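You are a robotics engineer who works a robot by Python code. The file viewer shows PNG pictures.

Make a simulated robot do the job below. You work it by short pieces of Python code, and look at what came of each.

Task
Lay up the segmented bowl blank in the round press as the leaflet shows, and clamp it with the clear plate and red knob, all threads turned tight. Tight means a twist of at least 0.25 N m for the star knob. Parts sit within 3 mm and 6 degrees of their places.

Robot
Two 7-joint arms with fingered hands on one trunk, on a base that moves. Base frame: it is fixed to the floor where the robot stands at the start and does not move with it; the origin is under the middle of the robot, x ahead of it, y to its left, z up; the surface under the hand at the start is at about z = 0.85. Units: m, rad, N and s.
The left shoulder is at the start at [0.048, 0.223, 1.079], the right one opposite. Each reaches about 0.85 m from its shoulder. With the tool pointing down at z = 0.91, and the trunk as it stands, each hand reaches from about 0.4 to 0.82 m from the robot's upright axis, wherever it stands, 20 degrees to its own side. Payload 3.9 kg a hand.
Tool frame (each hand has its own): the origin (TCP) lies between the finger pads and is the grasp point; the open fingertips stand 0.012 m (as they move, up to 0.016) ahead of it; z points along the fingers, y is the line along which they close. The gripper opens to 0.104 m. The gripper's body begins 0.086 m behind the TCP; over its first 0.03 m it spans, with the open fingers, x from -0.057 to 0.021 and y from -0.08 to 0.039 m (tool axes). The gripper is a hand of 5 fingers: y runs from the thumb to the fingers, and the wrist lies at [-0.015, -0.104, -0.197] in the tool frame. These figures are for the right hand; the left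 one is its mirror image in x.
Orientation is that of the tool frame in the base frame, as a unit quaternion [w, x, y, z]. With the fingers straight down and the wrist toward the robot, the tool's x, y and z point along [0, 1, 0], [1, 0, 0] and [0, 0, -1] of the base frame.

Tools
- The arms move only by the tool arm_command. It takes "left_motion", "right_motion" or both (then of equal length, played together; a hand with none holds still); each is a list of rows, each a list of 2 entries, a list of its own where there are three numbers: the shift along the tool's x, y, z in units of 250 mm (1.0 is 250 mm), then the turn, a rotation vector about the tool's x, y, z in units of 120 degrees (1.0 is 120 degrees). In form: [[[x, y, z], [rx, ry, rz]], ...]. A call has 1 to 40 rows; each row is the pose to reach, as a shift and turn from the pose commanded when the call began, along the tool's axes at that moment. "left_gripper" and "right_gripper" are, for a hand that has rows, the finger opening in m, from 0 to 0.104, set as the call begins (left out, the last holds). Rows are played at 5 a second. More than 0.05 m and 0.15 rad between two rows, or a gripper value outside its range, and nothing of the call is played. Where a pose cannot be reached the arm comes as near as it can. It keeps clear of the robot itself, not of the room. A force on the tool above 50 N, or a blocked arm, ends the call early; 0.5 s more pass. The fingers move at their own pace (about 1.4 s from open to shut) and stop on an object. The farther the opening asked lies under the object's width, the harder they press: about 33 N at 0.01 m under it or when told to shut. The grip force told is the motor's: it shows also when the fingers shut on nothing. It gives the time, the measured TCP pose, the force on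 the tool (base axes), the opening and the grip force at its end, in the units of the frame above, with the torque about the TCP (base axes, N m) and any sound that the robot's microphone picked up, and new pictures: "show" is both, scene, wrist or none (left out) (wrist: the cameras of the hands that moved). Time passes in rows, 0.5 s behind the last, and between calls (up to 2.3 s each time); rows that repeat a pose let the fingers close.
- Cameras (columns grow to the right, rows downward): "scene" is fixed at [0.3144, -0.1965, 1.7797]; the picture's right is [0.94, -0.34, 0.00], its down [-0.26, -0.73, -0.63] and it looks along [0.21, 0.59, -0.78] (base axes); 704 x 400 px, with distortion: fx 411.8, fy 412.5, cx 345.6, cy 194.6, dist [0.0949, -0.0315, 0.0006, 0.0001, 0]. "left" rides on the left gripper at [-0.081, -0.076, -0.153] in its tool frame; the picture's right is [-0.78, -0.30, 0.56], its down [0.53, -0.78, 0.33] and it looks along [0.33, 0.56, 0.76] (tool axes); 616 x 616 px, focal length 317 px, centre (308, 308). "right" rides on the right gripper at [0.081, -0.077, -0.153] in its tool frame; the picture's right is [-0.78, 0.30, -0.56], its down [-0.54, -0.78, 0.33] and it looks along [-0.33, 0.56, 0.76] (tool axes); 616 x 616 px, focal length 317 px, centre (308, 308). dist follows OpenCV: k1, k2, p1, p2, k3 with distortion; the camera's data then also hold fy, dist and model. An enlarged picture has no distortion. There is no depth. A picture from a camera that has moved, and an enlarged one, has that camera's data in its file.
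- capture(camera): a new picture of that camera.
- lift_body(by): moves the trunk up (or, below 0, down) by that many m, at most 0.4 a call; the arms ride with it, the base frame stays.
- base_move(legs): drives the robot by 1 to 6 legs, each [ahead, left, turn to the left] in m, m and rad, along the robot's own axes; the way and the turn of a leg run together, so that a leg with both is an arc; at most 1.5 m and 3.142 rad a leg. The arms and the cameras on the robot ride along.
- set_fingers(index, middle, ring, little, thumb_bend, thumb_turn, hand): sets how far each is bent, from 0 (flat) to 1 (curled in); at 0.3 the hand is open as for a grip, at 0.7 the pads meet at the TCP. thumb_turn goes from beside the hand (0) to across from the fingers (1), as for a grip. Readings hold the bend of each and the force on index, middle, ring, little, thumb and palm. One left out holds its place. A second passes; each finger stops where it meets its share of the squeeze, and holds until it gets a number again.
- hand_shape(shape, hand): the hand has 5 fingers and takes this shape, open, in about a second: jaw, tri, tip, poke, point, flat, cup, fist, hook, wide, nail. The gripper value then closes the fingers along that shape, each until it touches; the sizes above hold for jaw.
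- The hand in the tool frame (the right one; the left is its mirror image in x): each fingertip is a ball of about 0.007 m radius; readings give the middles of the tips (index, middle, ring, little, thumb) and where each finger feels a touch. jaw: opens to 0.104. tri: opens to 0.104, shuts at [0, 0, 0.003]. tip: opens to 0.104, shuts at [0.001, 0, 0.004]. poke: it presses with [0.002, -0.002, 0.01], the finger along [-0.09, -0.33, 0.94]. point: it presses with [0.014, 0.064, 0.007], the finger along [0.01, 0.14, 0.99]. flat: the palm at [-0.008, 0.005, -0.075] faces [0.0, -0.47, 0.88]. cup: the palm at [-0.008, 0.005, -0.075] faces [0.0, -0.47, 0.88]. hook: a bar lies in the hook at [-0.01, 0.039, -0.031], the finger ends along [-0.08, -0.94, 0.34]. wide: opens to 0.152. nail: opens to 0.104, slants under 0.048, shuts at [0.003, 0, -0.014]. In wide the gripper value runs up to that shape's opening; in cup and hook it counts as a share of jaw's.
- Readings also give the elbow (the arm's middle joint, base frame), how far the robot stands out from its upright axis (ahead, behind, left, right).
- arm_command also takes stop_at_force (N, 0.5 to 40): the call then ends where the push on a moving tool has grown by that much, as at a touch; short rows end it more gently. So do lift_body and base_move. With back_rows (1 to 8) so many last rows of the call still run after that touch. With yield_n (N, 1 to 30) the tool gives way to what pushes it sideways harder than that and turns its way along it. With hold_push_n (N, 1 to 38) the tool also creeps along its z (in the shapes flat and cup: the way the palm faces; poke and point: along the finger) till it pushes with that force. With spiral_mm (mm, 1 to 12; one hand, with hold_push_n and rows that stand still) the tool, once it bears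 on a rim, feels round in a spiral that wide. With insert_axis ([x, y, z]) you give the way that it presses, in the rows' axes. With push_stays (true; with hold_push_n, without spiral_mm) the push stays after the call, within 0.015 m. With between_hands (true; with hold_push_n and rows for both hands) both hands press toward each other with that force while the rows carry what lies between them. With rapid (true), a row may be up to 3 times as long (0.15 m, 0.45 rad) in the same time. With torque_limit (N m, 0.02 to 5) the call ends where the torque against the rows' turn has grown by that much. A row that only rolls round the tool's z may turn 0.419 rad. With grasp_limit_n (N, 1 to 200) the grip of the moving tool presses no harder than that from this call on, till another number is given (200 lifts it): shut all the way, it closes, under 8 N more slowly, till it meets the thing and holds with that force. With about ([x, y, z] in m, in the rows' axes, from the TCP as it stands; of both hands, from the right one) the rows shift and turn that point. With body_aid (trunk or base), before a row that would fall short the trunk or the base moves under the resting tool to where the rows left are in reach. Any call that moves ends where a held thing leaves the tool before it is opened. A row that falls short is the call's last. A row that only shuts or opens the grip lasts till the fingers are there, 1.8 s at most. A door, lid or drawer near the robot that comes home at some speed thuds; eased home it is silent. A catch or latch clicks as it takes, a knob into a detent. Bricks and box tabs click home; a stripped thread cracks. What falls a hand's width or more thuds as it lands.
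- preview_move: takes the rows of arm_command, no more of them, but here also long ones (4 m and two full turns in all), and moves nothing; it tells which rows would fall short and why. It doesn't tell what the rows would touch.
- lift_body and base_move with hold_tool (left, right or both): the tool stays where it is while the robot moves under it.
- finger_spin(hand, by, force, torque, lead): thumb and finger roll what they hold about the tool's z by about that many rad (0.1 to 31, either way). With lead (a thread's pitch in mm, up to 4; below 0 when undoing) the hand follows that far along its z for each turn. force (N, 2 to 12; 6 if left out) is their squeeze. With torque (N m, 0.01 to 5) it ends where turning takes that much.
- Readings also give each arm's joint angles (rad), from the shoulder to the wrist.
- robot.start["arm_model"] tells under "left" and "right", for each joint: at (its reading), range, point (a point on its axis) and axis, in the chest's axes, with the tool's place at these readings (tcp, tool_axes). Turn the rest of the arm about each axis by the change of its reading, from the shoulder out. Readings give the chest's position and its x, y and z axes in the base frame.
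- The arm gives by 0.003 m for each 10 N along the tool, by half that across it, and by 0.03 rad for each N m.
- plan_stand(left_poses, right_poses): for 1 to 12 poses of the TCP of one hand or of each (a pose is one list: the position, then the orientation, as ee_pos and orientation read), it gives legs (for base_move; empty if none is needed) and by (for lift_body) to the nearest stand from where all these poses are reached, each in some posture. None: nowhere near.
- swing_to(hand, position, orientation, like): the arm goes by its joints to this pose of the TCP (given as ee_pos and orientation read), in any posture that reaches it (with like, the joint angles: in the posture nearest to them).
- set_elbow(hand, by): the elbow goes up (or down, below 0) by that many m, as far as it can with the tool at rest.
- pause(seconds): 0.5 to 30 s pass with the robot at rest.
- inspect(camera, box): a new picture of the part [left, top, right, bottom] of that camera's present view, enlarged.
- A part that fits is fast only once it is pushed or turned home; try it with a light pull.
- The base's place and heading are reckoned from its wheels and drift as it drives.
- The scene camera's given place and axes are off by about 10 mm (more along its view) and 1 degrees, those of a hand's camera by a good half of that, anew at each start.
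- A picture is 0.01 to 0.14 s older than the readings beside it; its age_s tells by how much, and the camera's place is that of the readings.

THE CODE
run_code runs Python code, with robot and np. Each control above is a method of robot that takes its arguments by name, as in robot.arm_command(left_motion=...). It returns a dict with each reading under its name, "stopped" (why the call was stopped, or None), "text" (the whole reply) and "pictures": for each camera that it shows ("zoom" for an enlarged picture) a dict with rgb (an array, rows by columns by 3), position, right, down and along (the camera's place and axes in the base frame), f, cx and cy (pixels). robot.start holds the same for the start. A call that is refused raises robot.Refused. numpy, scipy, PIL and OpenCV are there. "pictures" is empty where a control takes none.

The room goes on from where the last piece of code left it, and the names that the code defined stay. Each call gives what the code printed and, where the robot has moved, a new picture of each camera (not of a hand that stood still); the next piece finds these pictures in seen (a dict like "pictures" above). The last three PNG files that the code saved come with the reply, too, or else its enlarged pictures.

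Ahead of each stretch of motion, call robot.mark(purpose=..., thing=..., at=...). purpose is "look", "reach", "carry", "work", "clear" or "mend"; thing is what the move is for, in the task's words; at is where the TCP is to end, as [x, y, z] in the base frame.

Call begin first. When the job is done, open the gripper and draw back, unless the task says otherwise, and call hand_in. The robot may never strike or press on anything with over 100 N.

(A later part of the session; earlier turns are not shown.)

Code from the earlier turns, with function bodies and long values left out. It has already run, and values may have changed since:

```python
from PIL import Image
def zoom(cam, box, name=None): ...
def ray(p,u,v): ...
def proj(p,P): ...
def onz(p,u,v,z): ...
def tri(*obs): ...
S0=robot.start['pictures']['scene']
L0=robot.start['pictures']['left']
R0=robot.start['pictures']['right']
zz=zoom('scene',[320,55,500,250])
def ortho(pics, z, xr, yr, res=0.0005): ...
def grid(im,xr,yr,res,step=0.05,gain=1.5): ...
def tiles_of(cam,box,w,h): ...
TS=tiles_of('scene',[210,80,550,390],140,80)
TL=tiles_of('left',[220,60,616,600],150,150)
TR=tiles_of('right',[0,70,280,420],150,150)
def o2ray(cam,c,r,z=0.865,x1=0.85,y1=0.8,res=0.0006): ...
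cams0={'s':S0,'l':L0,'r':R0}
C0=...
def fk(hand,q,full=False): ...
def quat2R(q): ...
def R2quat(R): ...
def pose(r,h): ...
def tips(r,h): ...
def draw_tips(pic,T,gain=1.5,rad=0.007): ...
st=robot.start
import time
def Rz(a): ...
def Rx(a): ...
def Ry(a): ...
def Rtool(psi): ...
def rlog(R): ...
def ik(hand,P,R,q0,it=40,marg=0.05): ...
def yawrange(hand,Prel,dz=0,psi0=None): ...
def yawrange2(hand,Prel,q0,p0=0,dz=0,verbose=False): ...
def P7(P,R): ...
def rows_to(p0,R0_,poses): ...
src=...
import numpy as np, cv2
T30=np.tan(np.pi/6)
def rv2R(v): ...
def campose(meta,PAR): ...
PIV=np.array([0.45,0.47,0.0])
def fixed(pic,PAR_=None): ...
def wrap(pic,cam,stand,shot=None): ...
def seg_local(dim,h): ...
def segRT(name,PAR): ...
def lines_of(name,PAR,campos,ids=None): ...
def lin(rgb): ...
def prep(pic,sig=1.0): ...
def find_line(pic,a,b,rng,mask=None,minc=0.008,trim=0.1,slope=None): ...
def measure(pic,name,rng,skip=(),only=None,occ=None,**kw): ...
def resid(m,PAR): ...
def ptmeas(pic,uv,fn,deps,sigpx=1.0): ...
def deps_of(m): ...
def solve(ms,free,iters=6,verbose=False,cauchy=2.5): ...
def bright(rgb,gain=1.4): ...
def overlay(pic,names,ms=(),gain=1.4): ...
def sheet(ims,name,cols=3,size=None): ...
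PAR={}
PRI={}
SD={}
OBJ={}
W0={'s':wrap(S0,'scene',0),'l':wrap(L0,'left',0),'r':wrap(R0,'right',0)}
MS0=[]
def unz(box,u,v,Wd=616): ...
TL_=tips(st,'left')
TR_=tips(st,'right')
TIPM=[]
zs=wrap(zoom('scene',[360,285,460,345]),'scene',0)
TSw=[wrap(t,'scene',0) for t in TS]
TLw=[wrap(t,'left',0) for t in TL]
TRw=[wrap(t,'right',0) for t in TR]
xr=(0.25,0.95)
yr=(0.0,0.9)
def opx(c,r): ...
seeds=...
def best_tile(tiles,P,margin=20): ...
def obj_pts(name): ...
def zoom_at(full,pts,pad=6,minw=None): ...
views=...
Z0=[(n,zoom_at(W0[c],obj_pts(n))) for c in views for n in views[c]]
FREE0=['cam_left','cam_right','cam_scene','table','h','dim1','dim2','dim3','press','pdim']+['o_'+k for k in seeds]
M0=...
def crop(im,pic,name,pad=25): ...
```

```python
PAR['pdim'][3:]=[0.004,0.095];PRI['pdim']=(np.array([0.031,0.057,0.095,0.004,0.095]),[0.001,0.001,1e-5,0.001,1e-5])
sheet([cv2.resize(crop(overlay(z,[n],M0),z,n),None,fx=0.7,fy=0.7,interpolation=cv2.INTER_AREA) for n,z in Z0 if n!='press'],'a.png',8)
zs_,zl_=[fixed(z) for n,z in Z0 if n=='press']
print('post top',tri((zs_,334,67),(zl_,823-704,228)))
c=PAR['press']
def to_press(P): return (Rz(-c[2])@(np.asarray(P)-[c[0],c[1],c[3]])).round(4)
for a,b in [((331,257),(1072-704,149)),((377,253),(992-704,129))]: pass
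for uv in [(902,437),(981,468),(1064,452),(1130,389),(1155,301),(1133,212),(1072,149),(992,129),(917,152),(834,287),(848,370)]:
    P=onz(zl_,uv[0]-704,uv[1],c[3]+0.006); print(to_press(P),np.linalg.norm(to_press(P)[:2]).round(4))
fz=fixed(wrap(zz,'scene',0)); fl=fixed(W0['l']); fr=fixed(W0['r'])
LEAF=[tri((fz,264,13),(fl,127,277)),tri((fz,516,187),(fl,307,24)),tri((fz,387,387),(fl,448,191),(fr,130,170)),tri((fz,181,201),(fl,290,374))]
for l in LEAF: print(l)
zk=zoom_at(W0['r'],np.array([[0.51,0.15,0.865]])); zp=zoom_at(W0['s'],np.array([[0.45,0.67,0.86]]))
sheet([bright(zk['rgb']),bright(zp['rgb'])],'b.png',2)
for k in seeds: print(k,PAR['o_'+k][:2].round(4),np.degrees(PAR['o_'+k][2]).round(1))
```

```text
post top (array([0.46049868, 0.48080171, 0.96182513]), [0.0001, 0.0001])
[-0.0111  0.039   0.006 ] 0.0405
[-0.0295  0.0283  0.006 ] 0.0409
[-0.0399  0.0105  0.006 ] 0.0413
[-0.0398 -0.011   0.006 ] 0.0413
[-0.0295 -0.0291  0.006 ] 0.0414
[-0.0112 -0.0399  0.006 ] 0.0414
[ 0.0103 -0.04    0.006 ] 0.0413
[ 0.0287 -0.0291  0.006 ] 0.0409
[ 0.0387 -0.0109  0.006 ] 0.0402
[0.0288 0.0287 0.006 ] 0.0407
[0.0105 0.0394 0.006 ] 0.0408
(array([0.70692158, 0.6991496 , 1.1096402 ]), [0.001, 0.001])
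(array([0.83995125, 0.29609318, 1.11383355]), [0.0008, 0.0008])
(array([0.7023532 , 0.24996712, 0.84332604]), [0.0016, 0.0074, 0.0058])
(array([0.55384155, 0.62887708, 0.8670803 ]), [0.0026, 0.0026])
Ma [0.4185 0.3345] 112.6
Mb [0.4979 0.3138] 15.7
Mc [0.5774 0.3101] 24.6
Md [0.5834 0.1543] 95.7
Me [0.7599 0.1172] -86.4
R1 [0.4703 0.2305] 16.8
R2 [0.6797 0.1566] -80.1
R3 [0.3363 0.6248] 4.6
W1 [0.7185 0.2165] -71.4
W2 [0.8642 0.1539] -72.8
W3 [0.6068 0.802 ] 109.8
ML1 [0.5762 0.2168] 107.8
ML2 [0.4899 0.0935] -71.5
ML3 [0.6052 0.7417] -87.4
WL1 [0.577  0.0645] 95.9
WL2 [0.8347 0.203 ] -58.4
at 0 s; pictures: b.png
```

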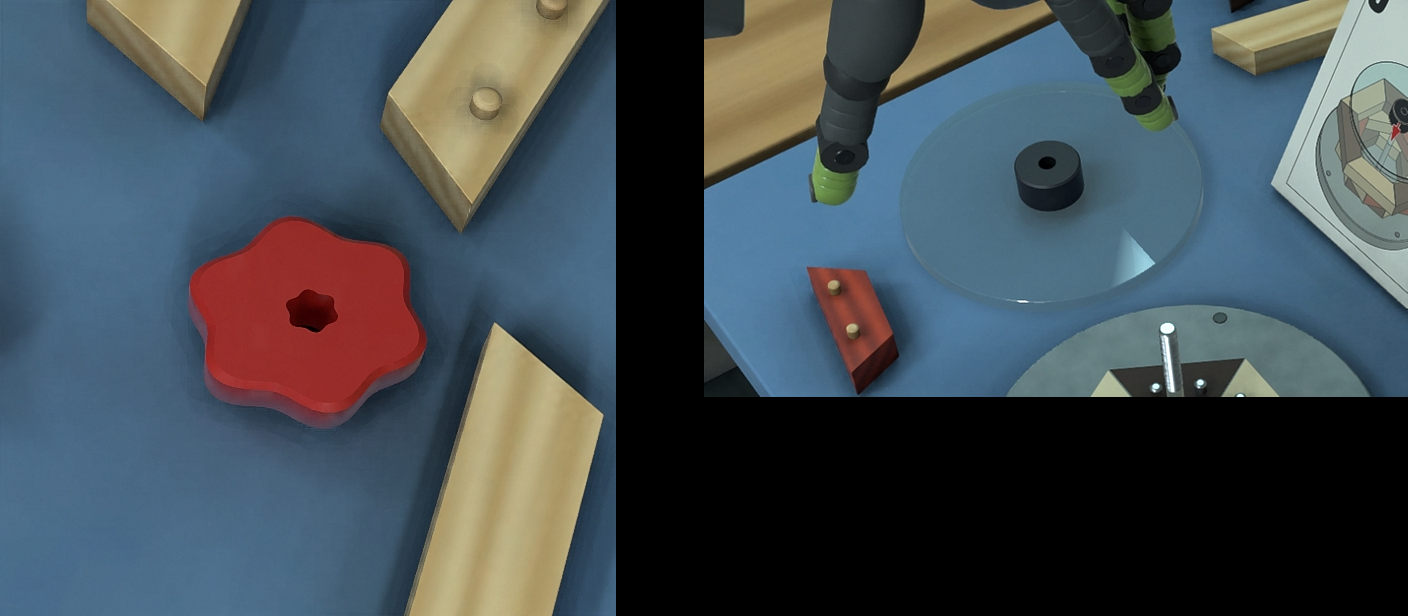

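View /workdir/runs/start0/a.png

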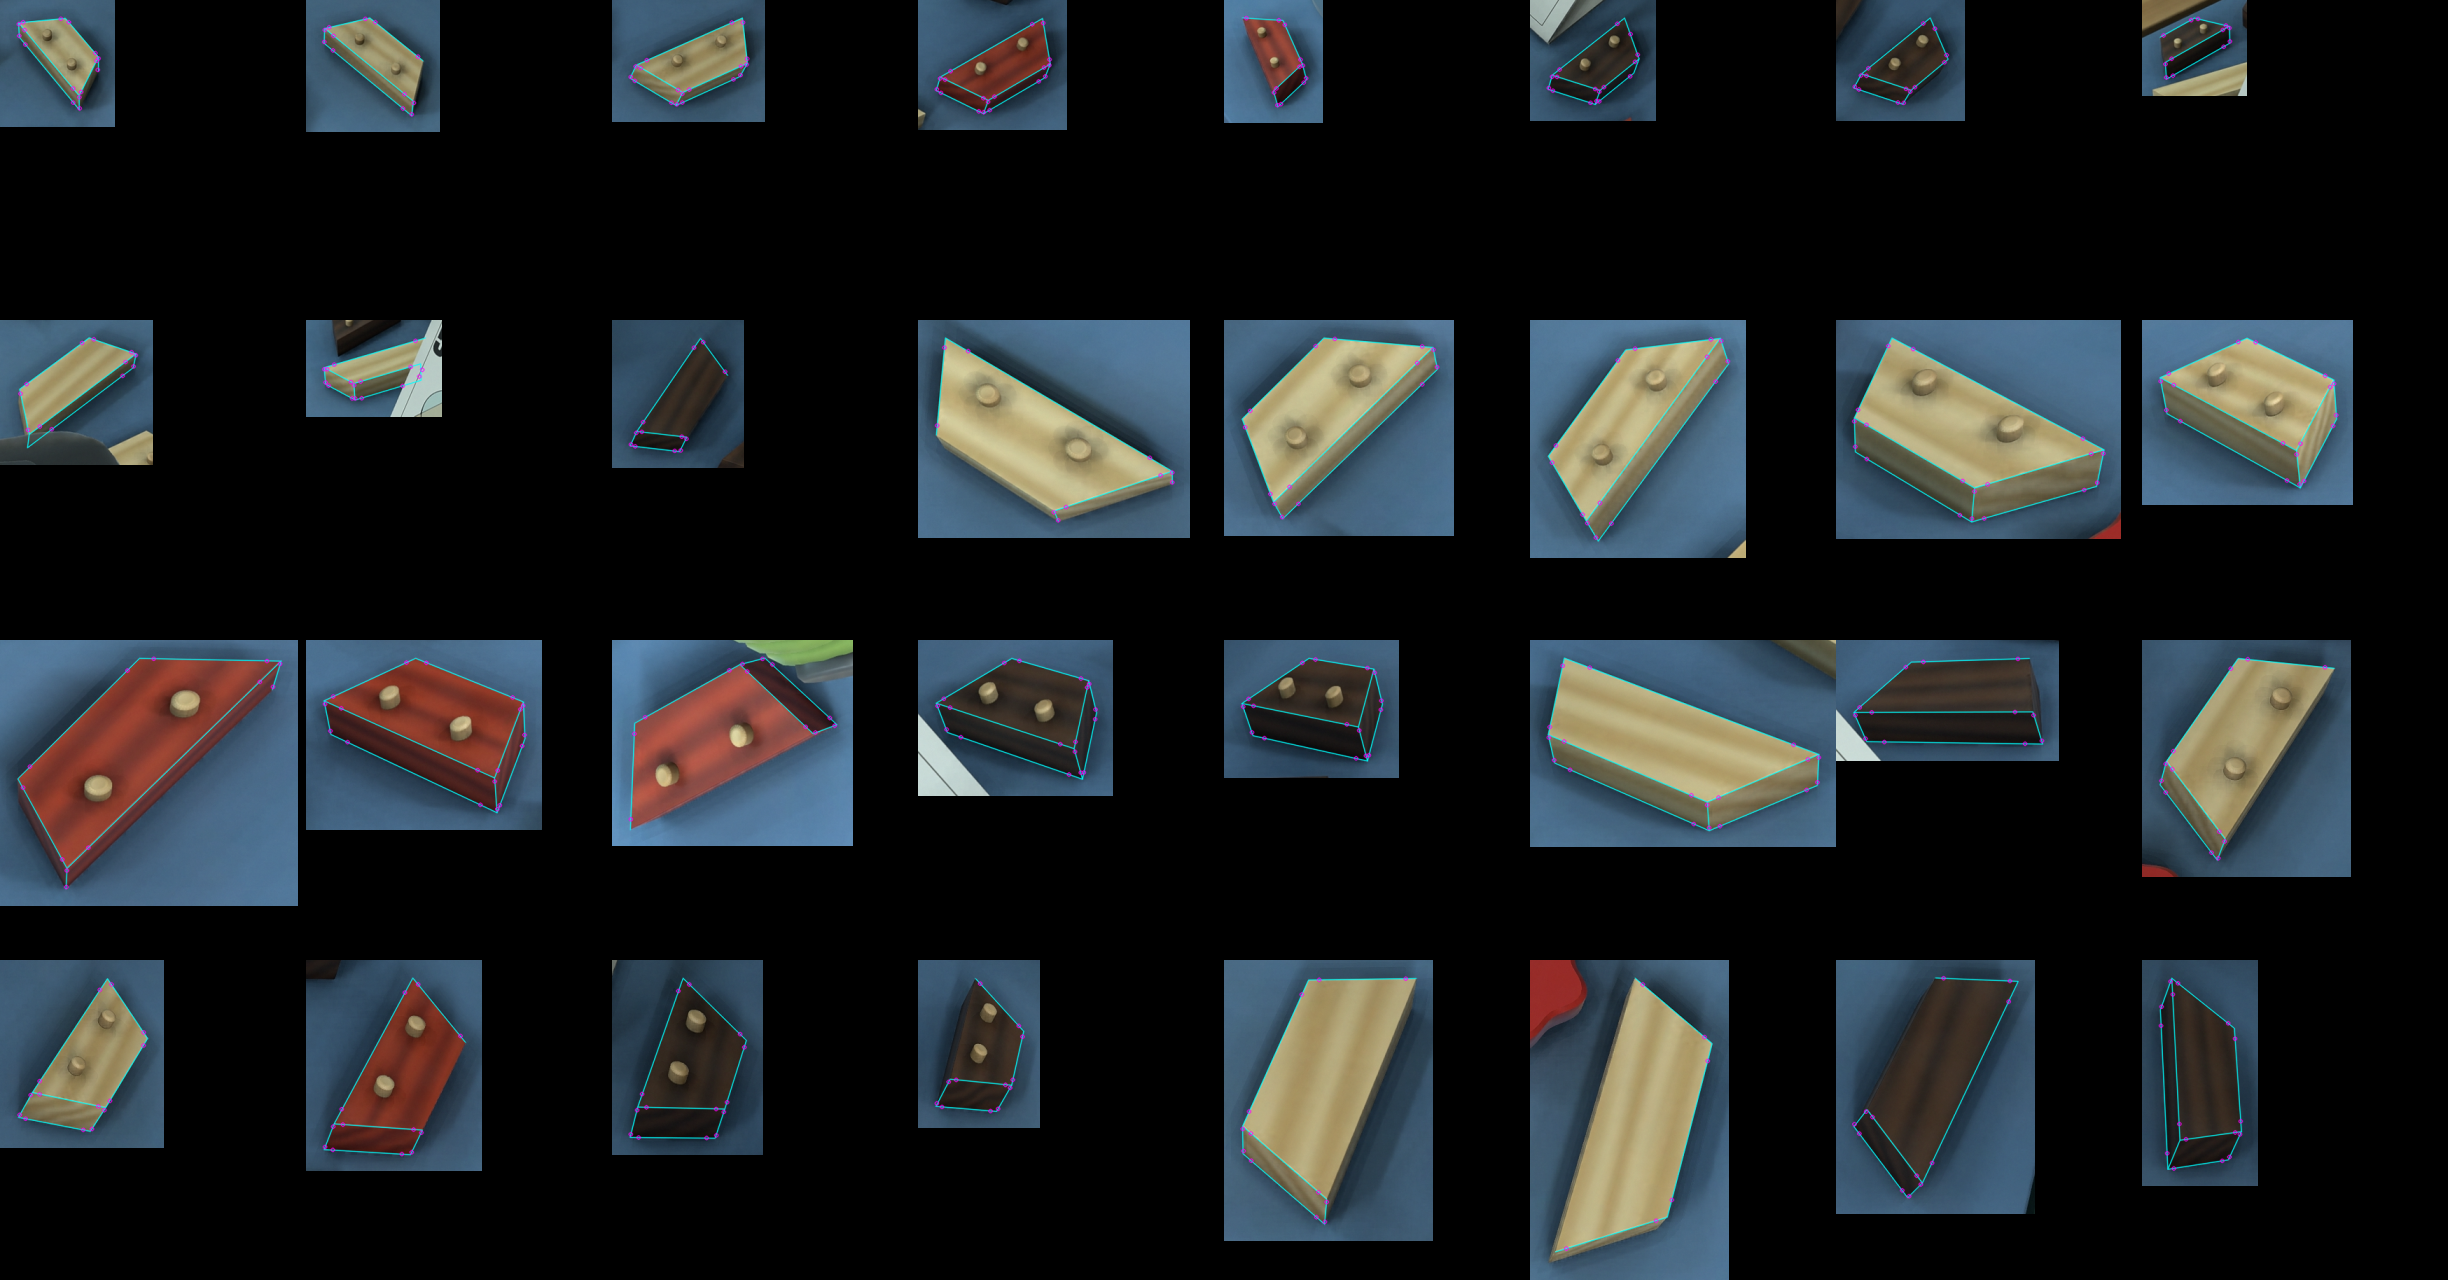

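```python
zh=wrap(zoom('scene',[215,80,335,150]),'scene',0)
zs=wrap(zoom('scene',[230,100,330,170]),'scene',0)
pL,RL=pose(st,'left')
for nm,a,box,b in [('thumbIP',(200,280),[300,420,410,530],(309,228)),('PIP',(458,190),[215,240,325,350],(368,172)),('DIP',(486,230),[215,240,325,350],(472,220))]:
    P,e=tri((fixed(zs),*a),(fixed(W0['l']),*unz(box,*b))); print(nm,(RL.T@(P-pL)).round(4),e)
def toolplane(pic,p,R,x=0.0,yr=(-0.13,0.09),zr=(-0.2,0.03),res=0.00025):
    ys=np.arange(yr[0],yr[1],res);zs_=np.arange(zr[0],zr[1],res)
    Y,Z=np.meshgrid(ys,zs_); P=np.stack([np.full_like(Y,x),Y,Z],-1)@R.T+p
    uv=proj(fixed(pic),P).astype(np.float32)
    im=bright(cv2.remap(pic['rgb'],uv[...,0],uv[...,1],cv2.INTER_CUBIC),2.0).copy()
    for y in np.arange(-0.12,0.09,0.02):
        cv2.putText(im,'%d'%round(y*1000),(int((y-yr[0])/res)-10,14),0,0.4,(255,255,0))
        for z in np.arange(-0.2,0.03,0.02):
            cv2.drawMarker(im,(int((y-yr[0])/res),int((z-zr[0])/res)),(255,255,0),0,6)
            if y<-0.11: cv2.putText(im,'%d'%round(z*1000),(0,int((z-zr[0])/res)+4),0,0.4,(255,255,0))
    return im
zh=wrap(zoom('scene',[190,70,335,170]),'scene',0)
sheet([toolplane(zh,pL,RL,0.0),toolplane(W0['l'],pL,RL,0.0)],'a.png',2)
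```

```text
thumbIP [-0.01   -0.0532 -0.0193] [0.0, 0.0]
PIP [-0.0165  0.044  -0.0373] [0.0003, 0.0003]
DIP [-0.0143  0.0531 -0.0122] [0.0006, 0.0006]
at 0 s; pictures: a.png
```

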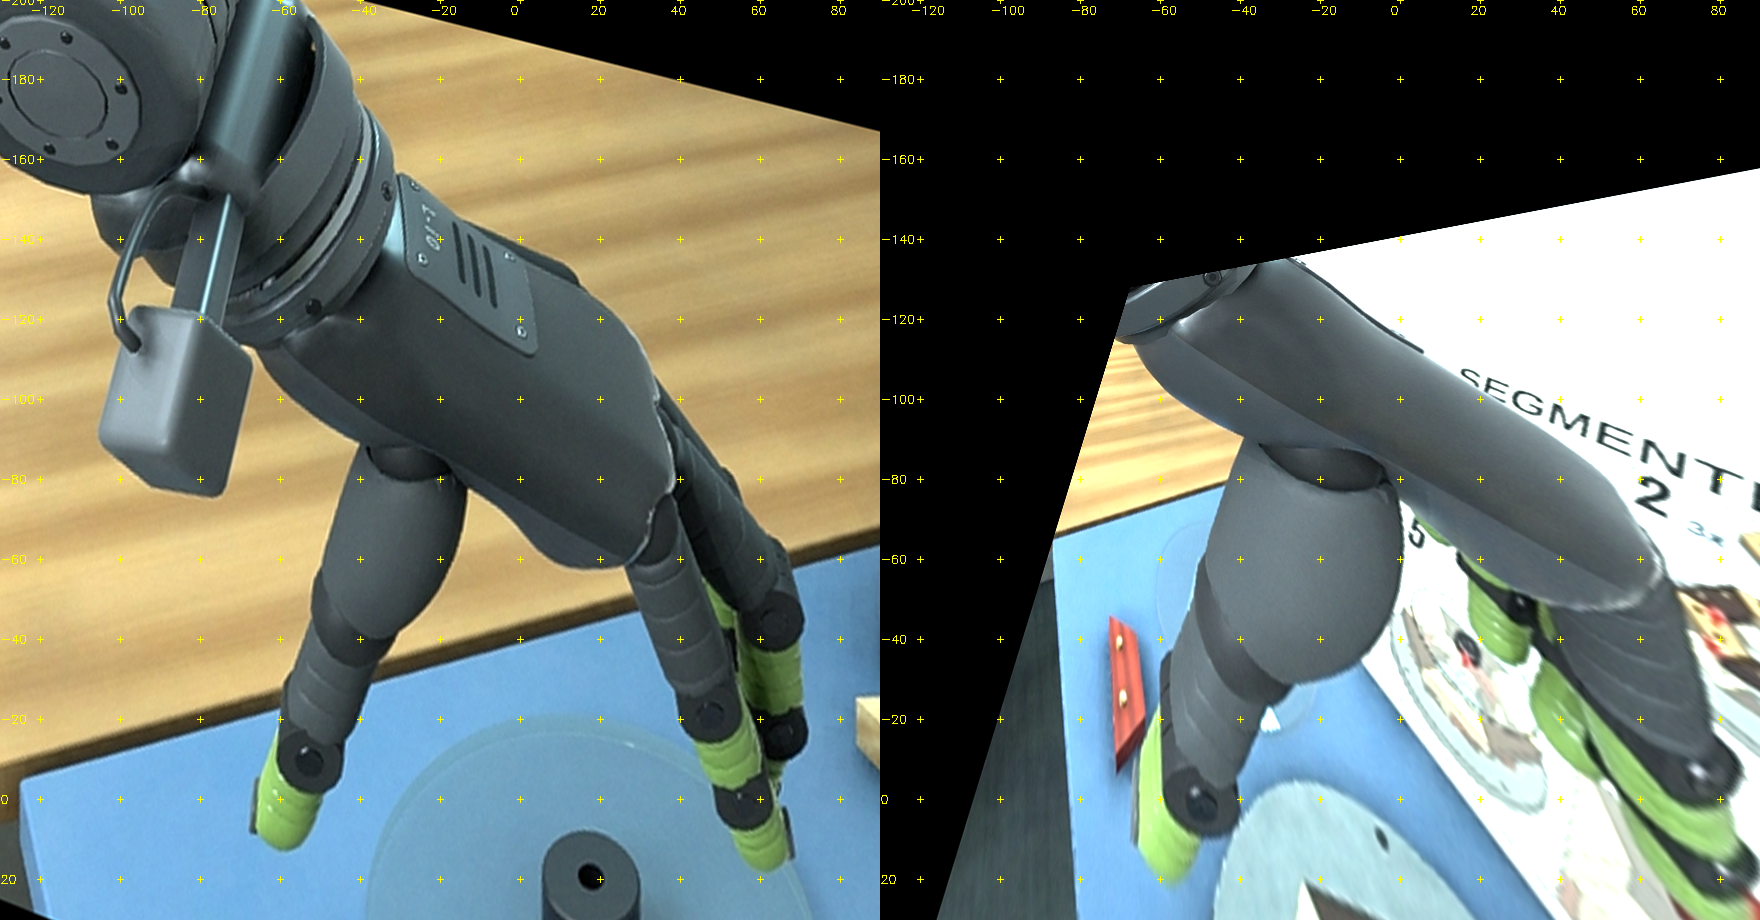

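```python
def okstand(hand,P,R):
    r=robot.plan_stand(**{hand+'_poses':[P7(P,R)]})
    return r['text'].replace('\n',' ')
def isok(hand,P,R):
    t=okstand(hand,P,R); return 'legs: []' in t and 'by: 0.0' in t
t=time.time()
for P in [(0.38,0.09,0.88),(0.43,0.09,0.88),(0.48,0.09,0.88),(0.33,-0.03,0.86),(0.33,-0.14,0.86),(0.38,-0.14,0.86),(0.33,-0.28,0.86)]:
    print(P,[a for a in range(-120,211,30) if isok('right',P,Rtool(np.radians(a)))],round(time.time()-t))
```

```text
(0.38, 0.09, 0.88) [-60, -30, 0, 30, 60, 90, 120, 150] 2
(0.43, 0.09, 0.88) [-60, -30, 0, 30, 60, 90, 120] 5
(0.48, 0.09, 0.88) [-30, 0, 30, 60, 90] 8
(0.33, -0.03, 0.86) [-120, -90, -60, -30, 0, 30, 60, 90, 120, 150, 180, 210] 11
(0.33, -0.14, 0.86) [-120, -90, -60, 60, 90, 120, 150, 180, 210] 13
(0.38, -0.14, 0.86) [-120, -90, -60, -30, 0, 30, 60, 90, 120, 150, 180, 210] 15
(0.33, -0.28, 0.86) [-120, -90, 30, 60, 90, 120, 150, 180, 210] 18
at 0 s; pictures: scene
```

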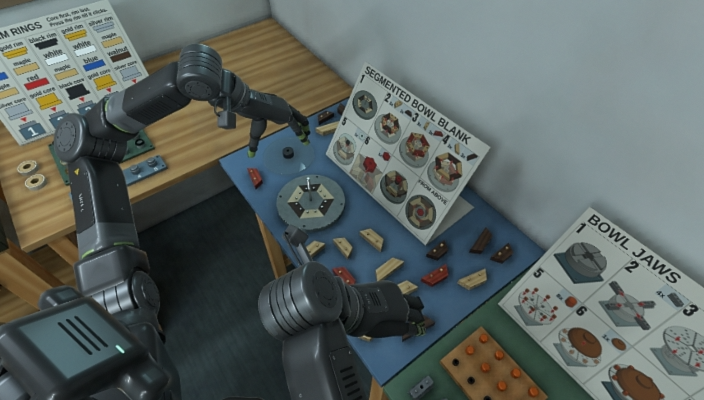

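```python
AL=float(PAR['press'][2])
U=np.array([np.cos(AL),np.sin(AL)]);V=np.array([-np.sin(AL),np.cos(AL)])
tgt=0.19*U+0.25*V
d=Rz(-AL/2)[:2,:2]@tgt/np.sinc(AL/2/np.pi)
print(tgt,d)
at=tgt+0.437*U+0.01*V
robot.mark(purpose='reach',thing='segments of the bowl blank',at=[float(at[0]),float(at[1]),1.148])
r=robot.base_move(legs=[[float(d[0]),float(d[1]),AL]])
print(r['text']); last=r
```

```text
[0.11630358 0.29167358] [0.15503479 0.27416673]
time_s: 2.6
left_ee_pos: [0.3767, 0.8195, 1.1482]
left_orientation: [0.002, 0.603, 0.798, -0.003]
left_ft_force: [-0.4, -0.1, -0.5]
left_moment: [0.03, 0.0, -0.02]
left_grip_width: 0.1035
left_gripper_force: 0.0
left_shape: jaw
left_bend: [0.3, 0.3, 0.3, 0.3, 0.3, 0.97]
left_finger forces: [0.0, 0.1, 0.0, 0.0, 0.1, 0.0]
left_fingertips: [[-0.0056, 0.0579, 0.0024], [0.0108, 0.0593, 0.0043], [0.0284, 0.0604, 0.0004], [0.0428, 0.0566, -0.0189], [-0.0004, -0.0583, 0.0025]]
left_joint angles: [0.284, 1.871, 0.499, 1.791, 1.827, -1.503, 0.358]
left_elbow: [0.0171, 0.8211, 1.1848]
right_ee_pos: [0.5323, 0.4259, 1.1463]
right_orientation: [0.001, 0.603, 0.798, -0.003]
right_ft_force: [-0.1, 0.0, -1.3]
right_moment: [-0.01, -0.02, 0.0]
right_grip_width: 0.1037
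right_gripper_force: 0.0
right_shape: jaw
right_bend: [0.3, 0.3, 0.3, 0.3, 0.3, 0.97]
right_finger forces: [0.1, 0.0, 0.1, 0.0, 0.0, 0.1]
right_fingertips: [[0.0062, 0.0572, 0.0034], [-0.0117, 0.0592, 0.0038], [-0.0284, 0.0594, -0.0002], [-0.0436, 0.0573, -0.0183], [-0.0003, -0.0583, 0.0019]]
right_joint angles: [2.288, 0.283, -1.367, 1.7, -1.602, 1.765, -1.733]
right_elbow: [0.4981, 0.0981, 1.261]
trunk travel left (down, up): [-0.2, 0.191]
robot x, y, heading: [0.1137, 0.2949, 0.277]
stands out: [0.513, 0.415, 0.607, 0.354]
chest position: [0.1226, 0.3002, 1.0838]
chest axes: [[0.9537, 0.2699, -0.1324], [-0.2727, 0.9621, -0.0029], [0.1266, 0.0389, 0.9912]]
at 3 s; pictures: scene, right, left
```

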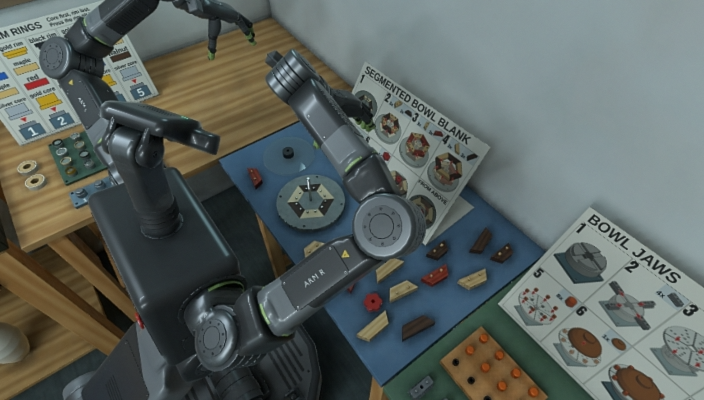

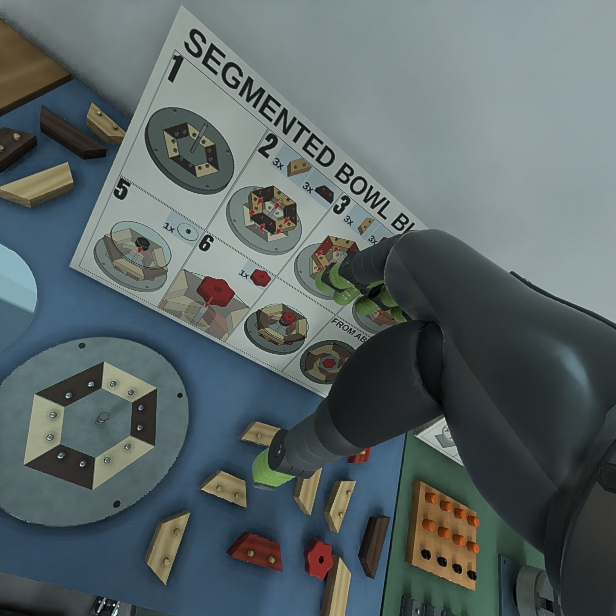

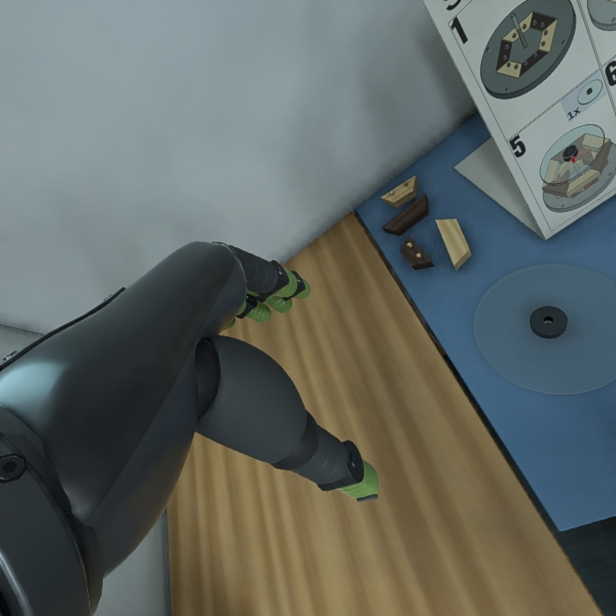

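```python
STAND=1; PAR['stand_1']=np.zeros(3); PRI['stand_1']=(np.zeros(3),[0.01,0.01,0.02])
SHOT=[0]
def snap(cam,noise=True):
    r=robot.capture(camera=cam); p=r['pictures'][cam]
    k=None
    if cam!='scene':
        SHOT[0]+=1;k=SHOT[0]
        PAR['shot_%d'%k]=np.zeros(6);PRI['shot_%d'%k]=(np.zeros(6),[0.001]*3+[0.0003]*3)
    return wrap(p,cam,STAND,k)
W1={c[0]:snap(c) for c in ('scene','left','right')}
for c in 'lr': print({a:b for a,b in W1[c].items() if a not in('rgb','meta')})
zl=zoom_at(W1['l'],np.array([[0.60,0.74,0.86],[0.74,0.84,0.86],[0.58,0.82,0.86],[0.74,0.74,0.86]]))
zr=zoom_at(W1['r'],np.array([[0.60,0.74,0.86],[0.74,0.84,0.86],[0.58,0.82,0.86],[0.74,0.74,0.86]]))
xr=(0.54,0.8);yr=(0.66,0.9)
sheet([grid(ortho(fixed(z),0.868,xr,yr,0.0004),xr,yr,0.0004) for z in (zl,zr)],'a.png',2)
zpr=zoom_at(W1['r'],obj_pts('press'))
sheet([overlay(zpr,['press']),overlay(zl,['W3','ML3'])],'b.png',2)
```

```text
{'position': array([0.3265, 0.7219, 1.3017]), 'right': array([-0.0731, -0.8302, -0.5526]), 'down': array([-0.8942,  0.2999, -0.3323]), 'along': array([ 0.4416,  0.4699, -0.7643]), 'f': 316.6, 'cx': 308.0, 'cy': 308.0, 'age_s': 0.038}
{'position': array([0.4366, 0.4832, 1.3012]), 'right': array([ 0.4981, -0.6631,  0.5587]), 'down': array([-0.6015, -0.7284, -0.3282]), 'along': array([ 0.6246, -0.1726, -0.7616]), 'f': 316.6, 'cx': 308.0, 'cy': 308.0, 'age_s': 0.044}
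at 3 s; pictures: a.png, b.png
```

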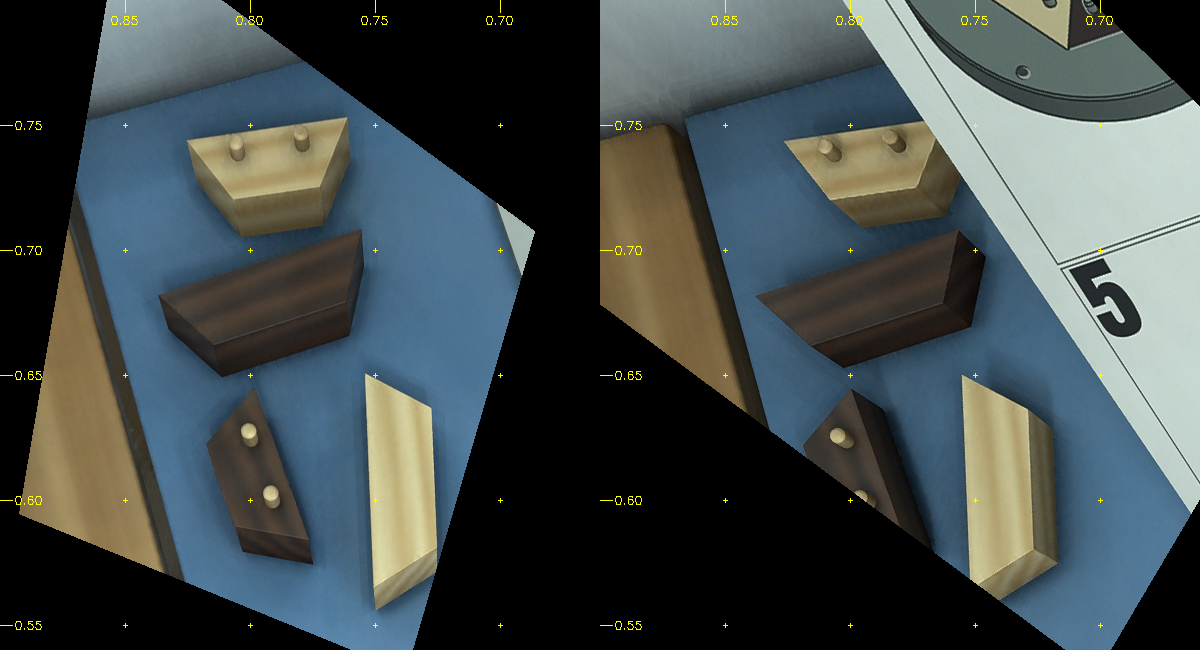

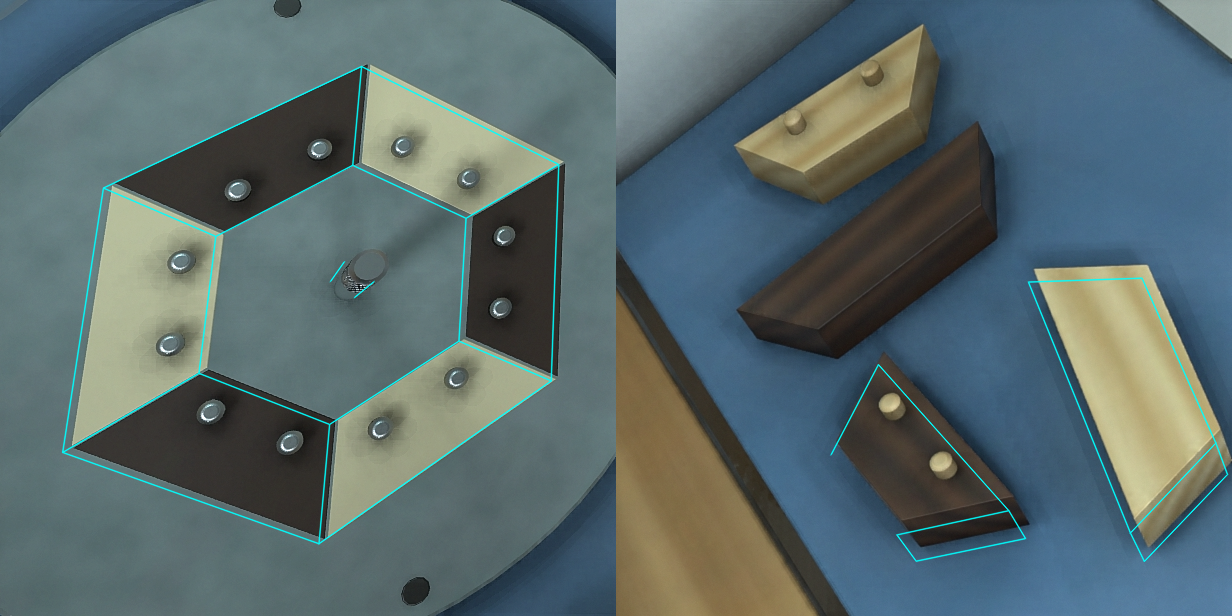

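```python
def opx2(c,r): return np.array([0.8-r*0.0004,0.9-c*0.0004])
for k,(ring,a,b,s) in {'Mf':(1,(187,141),(347,117),(0,1)),'WL3':(3,(159,296),(361,230),(0,1))}.items():
    A,B=opx2(*a),opx2(*b); t=(B-A)/np.linalg.norm(B-A); n=np.array([-t[1],t[0]])
    if n@np.array([-s[1],-s[0]])<0: n=-n
    c=(A+B)/2+n*0.013
    OBJ[k]=dict(type='seg',ring=ring,level=-1); PAR['o_'+k]=np.array([c[0],c[1],np.arctan2(n[1],n[0])])
SEGS=[k for k in OBJ if OBJ[k]['type']=='seg']
views={'r':['press','Ma','Mb','R1','Md','ML2','WL1','ML3','WL3'],'l':['W3','ML3','WL3','Mf'],'s':['Md','ML2','WL1']}
Z1=[(n,zoom_at(W1[c],obj_pts(n))) for c in views for n in views[c]]
PAR['stand_1']=np.array([-0.001,0.001,0.004])
solve([measure(z,n,12) for n,z in Z1 if n in('press','Ma','Mb','R1')],['stand_1'],6,True)
for rng in (12,6,3):
    M1=[measure(z,n,rng) for n,z in Z1]
    FREE=FREE0+['o_Mf','o_WL3','stand_1']+[k for k in PAR if k.startswith('shot')]
    solve(M0+M1+TIPM,FREE,5,True)
for k in FREE0[:10]+['stand_1','shot_1','shot_2']: print(k,PAR[k].round(5),SD[k].round(5))
print([(m['name'],len(m['lines']),np.abs(resid(m,PAR)).max().round(1)) for m in M1])
fl=fixed(W1['l']);fr=fixed(W1['r'])
zlf=zoom('left',[440,0,616,260]); zrf=zoom('right',[40,0,340,300])
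sheet([bright(zlf['rgb']),bright(zrf['rgb'])],'a.png',2)
zlf=wrap(zlf,'left',1,1);zrf=wrap(zrf,'right',1,2)
```

```text
n 82 median|r| 0.76 frac>3 0.05
n 802 median|r| 0.2 frac>3 0.01
n 810 median|r| 0.21 frac>3 0.0
n 810 median|r| 0.21 frac>3 0.0
cam_left [ 0.00556 -0.00288  0.01036 -0.00646 -0.00016  0.00373] [0.00126 0.00101 0.00166 0.0007  0.00068 0.00109]
cam_right [ 0.00125 -0.00613 -0.00523  0.00148  0.00511  0.00468] [0.00131 0.00107 0.00168 0.00074 0.00059 0.00103]
cam_scene [-0.01666  0.00275  0.01479  0.00405  0.00051 -0.00411] [0.00064 0.00152 0.00171 0.00142 0.00089 0.00212]
table [0.85078] [0.00226]
h [0.01759] [0.0001]
dim1 [0.02495 0.0259 ] [0.0001  0.00011]
dim2 [0.03017 0.02589] [0.00012 0.0001 ]
dim3 [0.03534 0.02586] [0.00013 0.0001 ]
press [0.46025 0.48038 0.2706  0.86846] [0.00097 0.00122 0.00223 0.0022 ]
pdim [0.03107 0.05707 0.095   0.00407 0.095  ] [1.2e-04 2.2e-04 1.0e-05 1.5e-04 1.0e-05]
stand_1 [-0.00212  0.00089  0.00325] [0.001   0.00143 0.00084]
shot_1 [ 6.1e-04  5.5e-04 -6.0e-05 -1.2e-04  1.4e-04 -7.0e-05] [0.00078 0.00068 0.00081 0.00028 0.00028 0.00027]
shot_2 [-8.2e-04 -1.0e-05 -1.0e-04  1.2e-04 -1.4e-04 -2.7e-04] [0.00068 0.00068 0.00078 0.00028 0.00028 0.00025]
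[('press', 20, np.float64(2.6)), ('Ma', 9, np.float64(0.6)), ('Mb', 6, np.float64(0.6)), ('R1', 6, np.float64(0.6)), ('Md', 8, np.float64(2.2)), ('ML2', 5, np.float64(0.4)), ('WL1', 10, np.float64(1.8)), ('ML3', 8, np.float64(0.5)), ('WL3', 9, np.float64(1.2)), ('W3', 6, np.float64(0.6)), ('ML3', 7, np.float64(0.9)), ('WL3', 10, np.float64(1.1)), ('Mf', 9, np.float64(0.4)), ('Md', 6, np.float64(2.1)), ('ML2', 9, np.float64(1.2)), ('WL1', 6, np.float64(1.7))]
at 3 s; pictures: a.png
```

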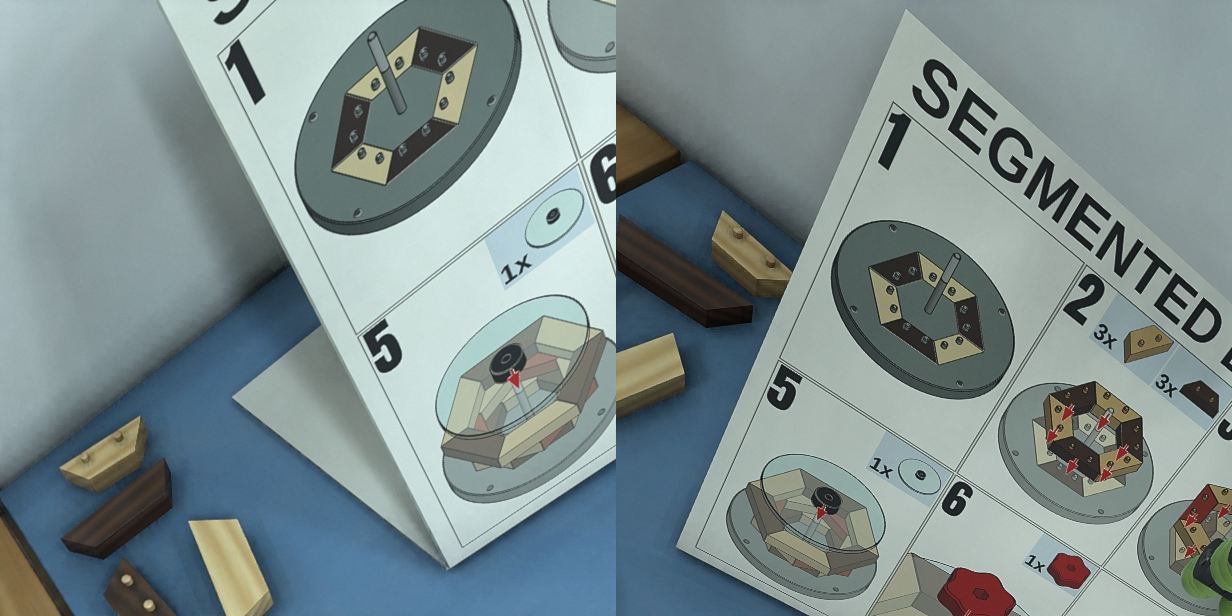

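```python
AL=float(PAR['press'][2]); TZ=PAR['table'][0]
def uvz(P): P=np.asarray(P,float); return Rz(-AL)@P
def xyz(Q): return Rz(AL)@np.asarray(Q,float)
fl=fixed(zlf);fr=fixed(zrf);fz=fixed(wrap(zz,'scene',0));fl0=fixed(W0['l']);fr0=fixed(W0['r'])
A=tri((fz,264,13),(fl0,127,277),(fr,907-616,10));B=tri((fz,516,187),(fl0,307,24));Cc=tri((fz,387,387),(fl0,448,191),(fr0,130,170));D=tri((fz,181,201),(fl,449,567),(fr,676-616,547))
for q in (A,B,Cc,D): print(uvz(q[0]).round(4),q[1])
print('bottom right',uvz(onz(fz,387,387,TZ+0.003)),'bottom left',uvz(onz(fl,449,567,TZ+0.003)))
print('foot',uvz(onz(fl,232,398,TZ+0.002)),uvz(onz(fz,484,309,TZ+0.002)))
print('back edge',[uvz(onz(fl,*p,TZ)).round(3) for p in [(2,488),(150,370),(285,267)]], uvz(onz(fr0,265,145,TZ)).round(3))
print('front',uvz(onz(fixed(W1['l']),559,530,TZ)).round(3),uvz(onz(fr0,207,401,TZ)).round(3))
for k in SEGS: print(k,uvz(np.r_[PAR['o_'+k][:2],0])[:2].round(3),np.degrees(PAR['o_'+k][2]-AL).round(1))
print('press',uvz(PAR['press'][[0,1,3]]))
zpl=zoom_at(W1['l'],np.array([[0.45,0.668,0.87]]),minw=103); zps=zoom_at(W1['s'],np.array([[0.45,0.668,0.87]]))
zk2=zoom_at(W1['r'],np.array([[0.51,0.15,0.865]]));zks=zoom_at(W1['s'],np.array([[0.51,0.15,0.865]]))
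sheet([bright(z['rgb'],1.8) for z in (zpl,zps,zk2,zks)],'a.png',2)
# wall depth by plane sweep
def wall_im(pic,u,res=0.002):
    vs=np.arange(0.05,0.75,res);zs_=np.arange(0.9,1.25,res);Vv,Zz=np.meshgrid(vs,zs_)
    P=np.stack([np.full_like(Vv,u),Vv,Zz],-1)@Rz(AL).T; uv=proj(fixed(pic),P).astype(np.float32)
    return cv2.remap(pic['rgb'],uv[...,0],uv[...,1],cv2.INTER_LINEAR)[::-1,::-1]
sheet([bright(wall_im(p,0.96),1.5) for p in (W0['s'],W0['l'],W0['r'],W1['l'],W1['r'])],'b.png',3)
```

```text
[0.867  0.4836 1.1109] [0.0012, 0.0013, 0.001]
[0.8882 0.061  1.1141] [0.0008, 0.0008]
[0.7434 0.0533 0.8438] [0.0016, 0.0074, 0.0058]
[0.7105 0.4705 0.8548] [0.0004, 0.0006, 0.0005]
bottom right [0.73993672 0.04998794 0.85378069] bottom left [0.71168559 0.46993288 0.85378069]
foot [0.90159951 0.48327854 0.85278069] [0.92971721 0.06323083 0.85278069]
back edge [array([0.972, 0.643, 0.851]), array([0.974, 0.507, 0.851]), array([0.972, 0.401, 0.851])] [ 0.963 -0.14   0.851]
front [0.438 0.647 0.851] [ 0.437 -0.139  0.851]
Ma [0.493 0.21 ] 97.2
Mb [0.564 0.169] 0.2
Mc [0.639 0.145] 9.2
Md [ 0.603 -0.007] 80.2
Me [ 0.763 -0.09 ] -101.9
R1 [0.515 0.096] 1.2
R2 [ 0.697 -0.031] -95.6
R3 [0.491 0.512] -10.9
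W1 [0.75  0.017] -86.9
W2 [ 0.874 -0.082] -88.3
W3 [0.799 0.61 ] 94.3
ML1 [0.613 0.055] 92.3
ML2 [ 0.497 -0.041] -86.9
ML3 [0.781 0.553] -103.0
WL1 [ 0.573 -0.092] 80.4
WL2 [ 0.858 -0.027] -73.8
Mf [0.917 0.569] -187.1
WL3 [0.867 0.584] -177.3
press [0.57191586 0.33987287 0.86845541]
at 3 s; pictures: a.png, b.png
```

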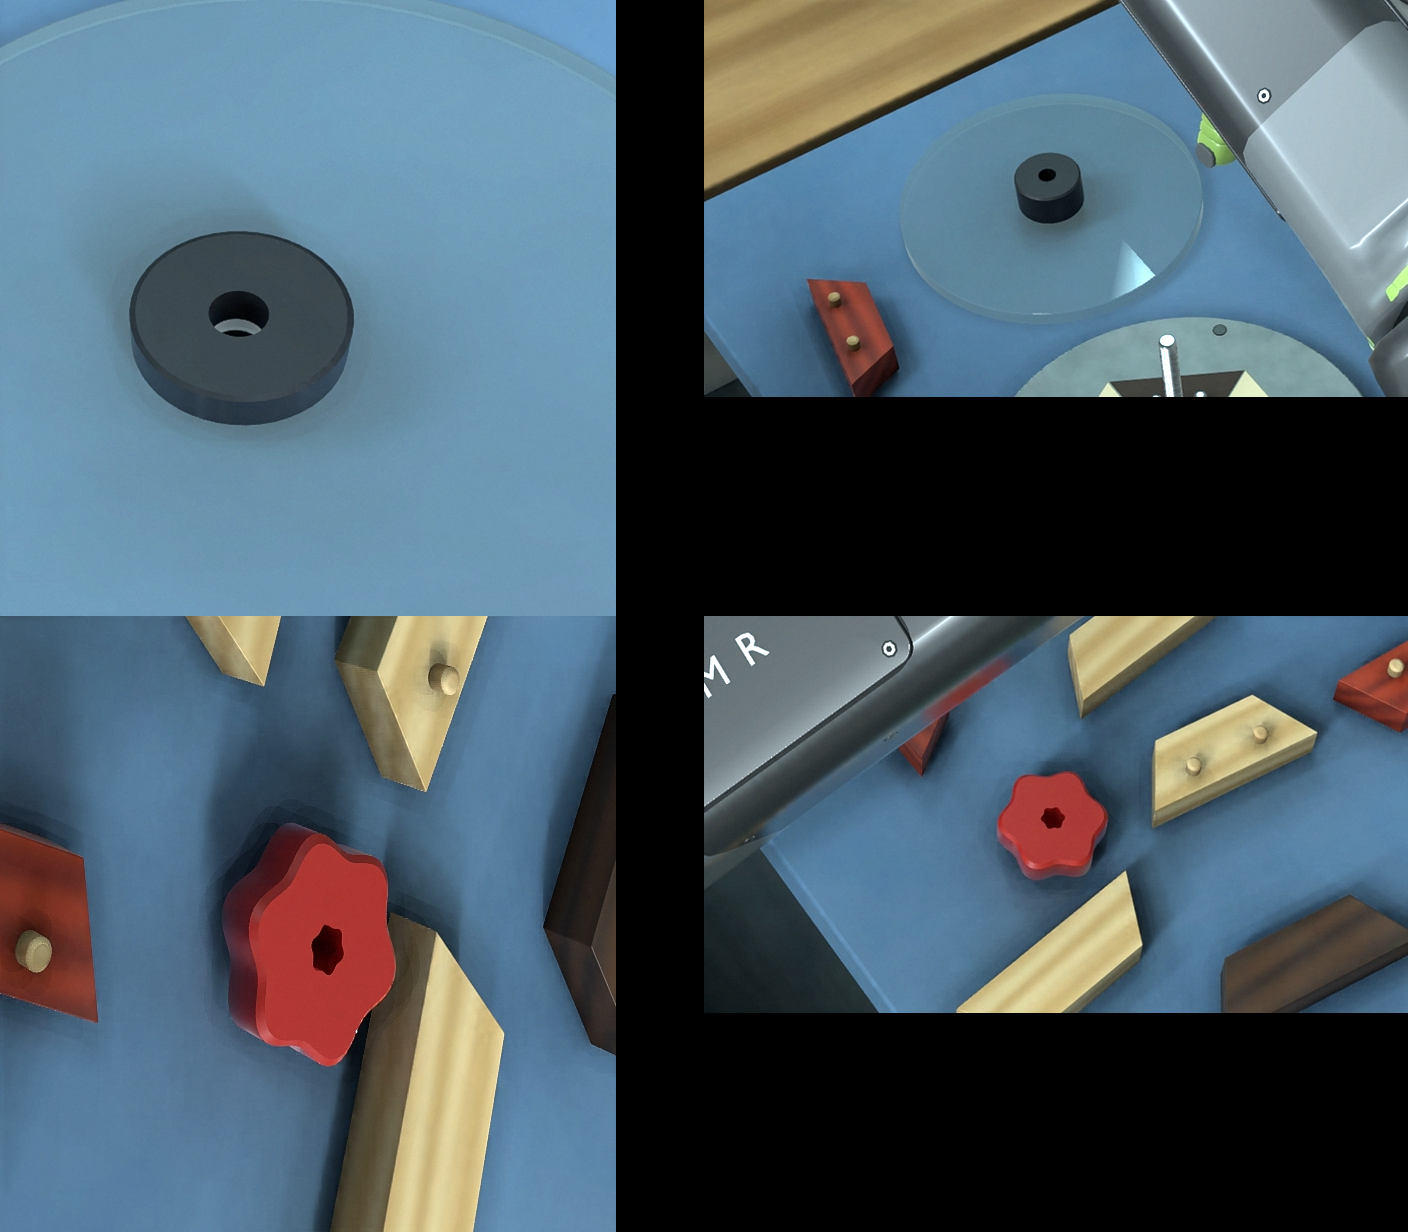

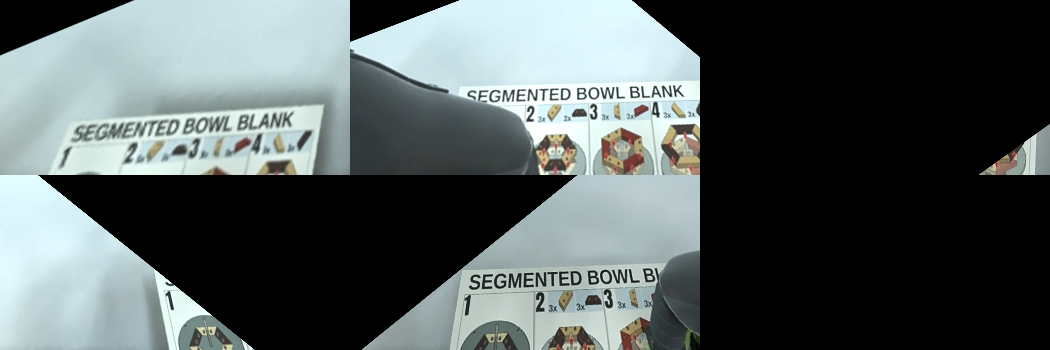

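```python
def show(r,hands=('right',),extra=()):
    print('t',r['time_s'],'stopped:',r['stopped'])
    for h in hands:
        print(h,'pos',r[h+'_ee_pos'],'F',r[h+'_ft_force'],'M',r[h+'_moment'],'w',r[h+'_grip_width'],'gf',r[h+'_gripper_force'],'ff',r[h+'_finger forces'])
        for e in extra: print('  ',e,r[h+'_'+e])
    known=('time_s','left_','right_','trunk travel','robot x','stands out','chest ')
    for l in r['text'].split('\n'):
        if not l.startswith(known): print('  >>',l)
robot.mark(purpose='reach',thing='small maple segment',at=[0.4185,0.3345,0.862])
r=robot.hand_shape(shape='tri',hand='right'); last=r
show(r,extra=('bend','fingertips'))
```

```text
t 3.5 stopped: None
right pos [0.5313, 0.4233, 1.1474] F [-0.1, -0.6, 0.6] M [-0.01, 0.0, 0.02] w 0.1019 gf 0.0 ff [0.1, 0.0, 0.0, 0.0, 0.1, 0.0]
   bend [0.31, 0.3, 0.92, 0.92, 0.3, 0.97]
   fingertips [[0.0085, 0.0583, 0.003], [-0.0094, 0.0582, 0.0031], [-0.0251, -0.0083, -0.0497], [-0.0372, -0.0075, -0.0561], [-0.0003, -0.0583, 0.0019]]
at 3 s; pictures: scene
```

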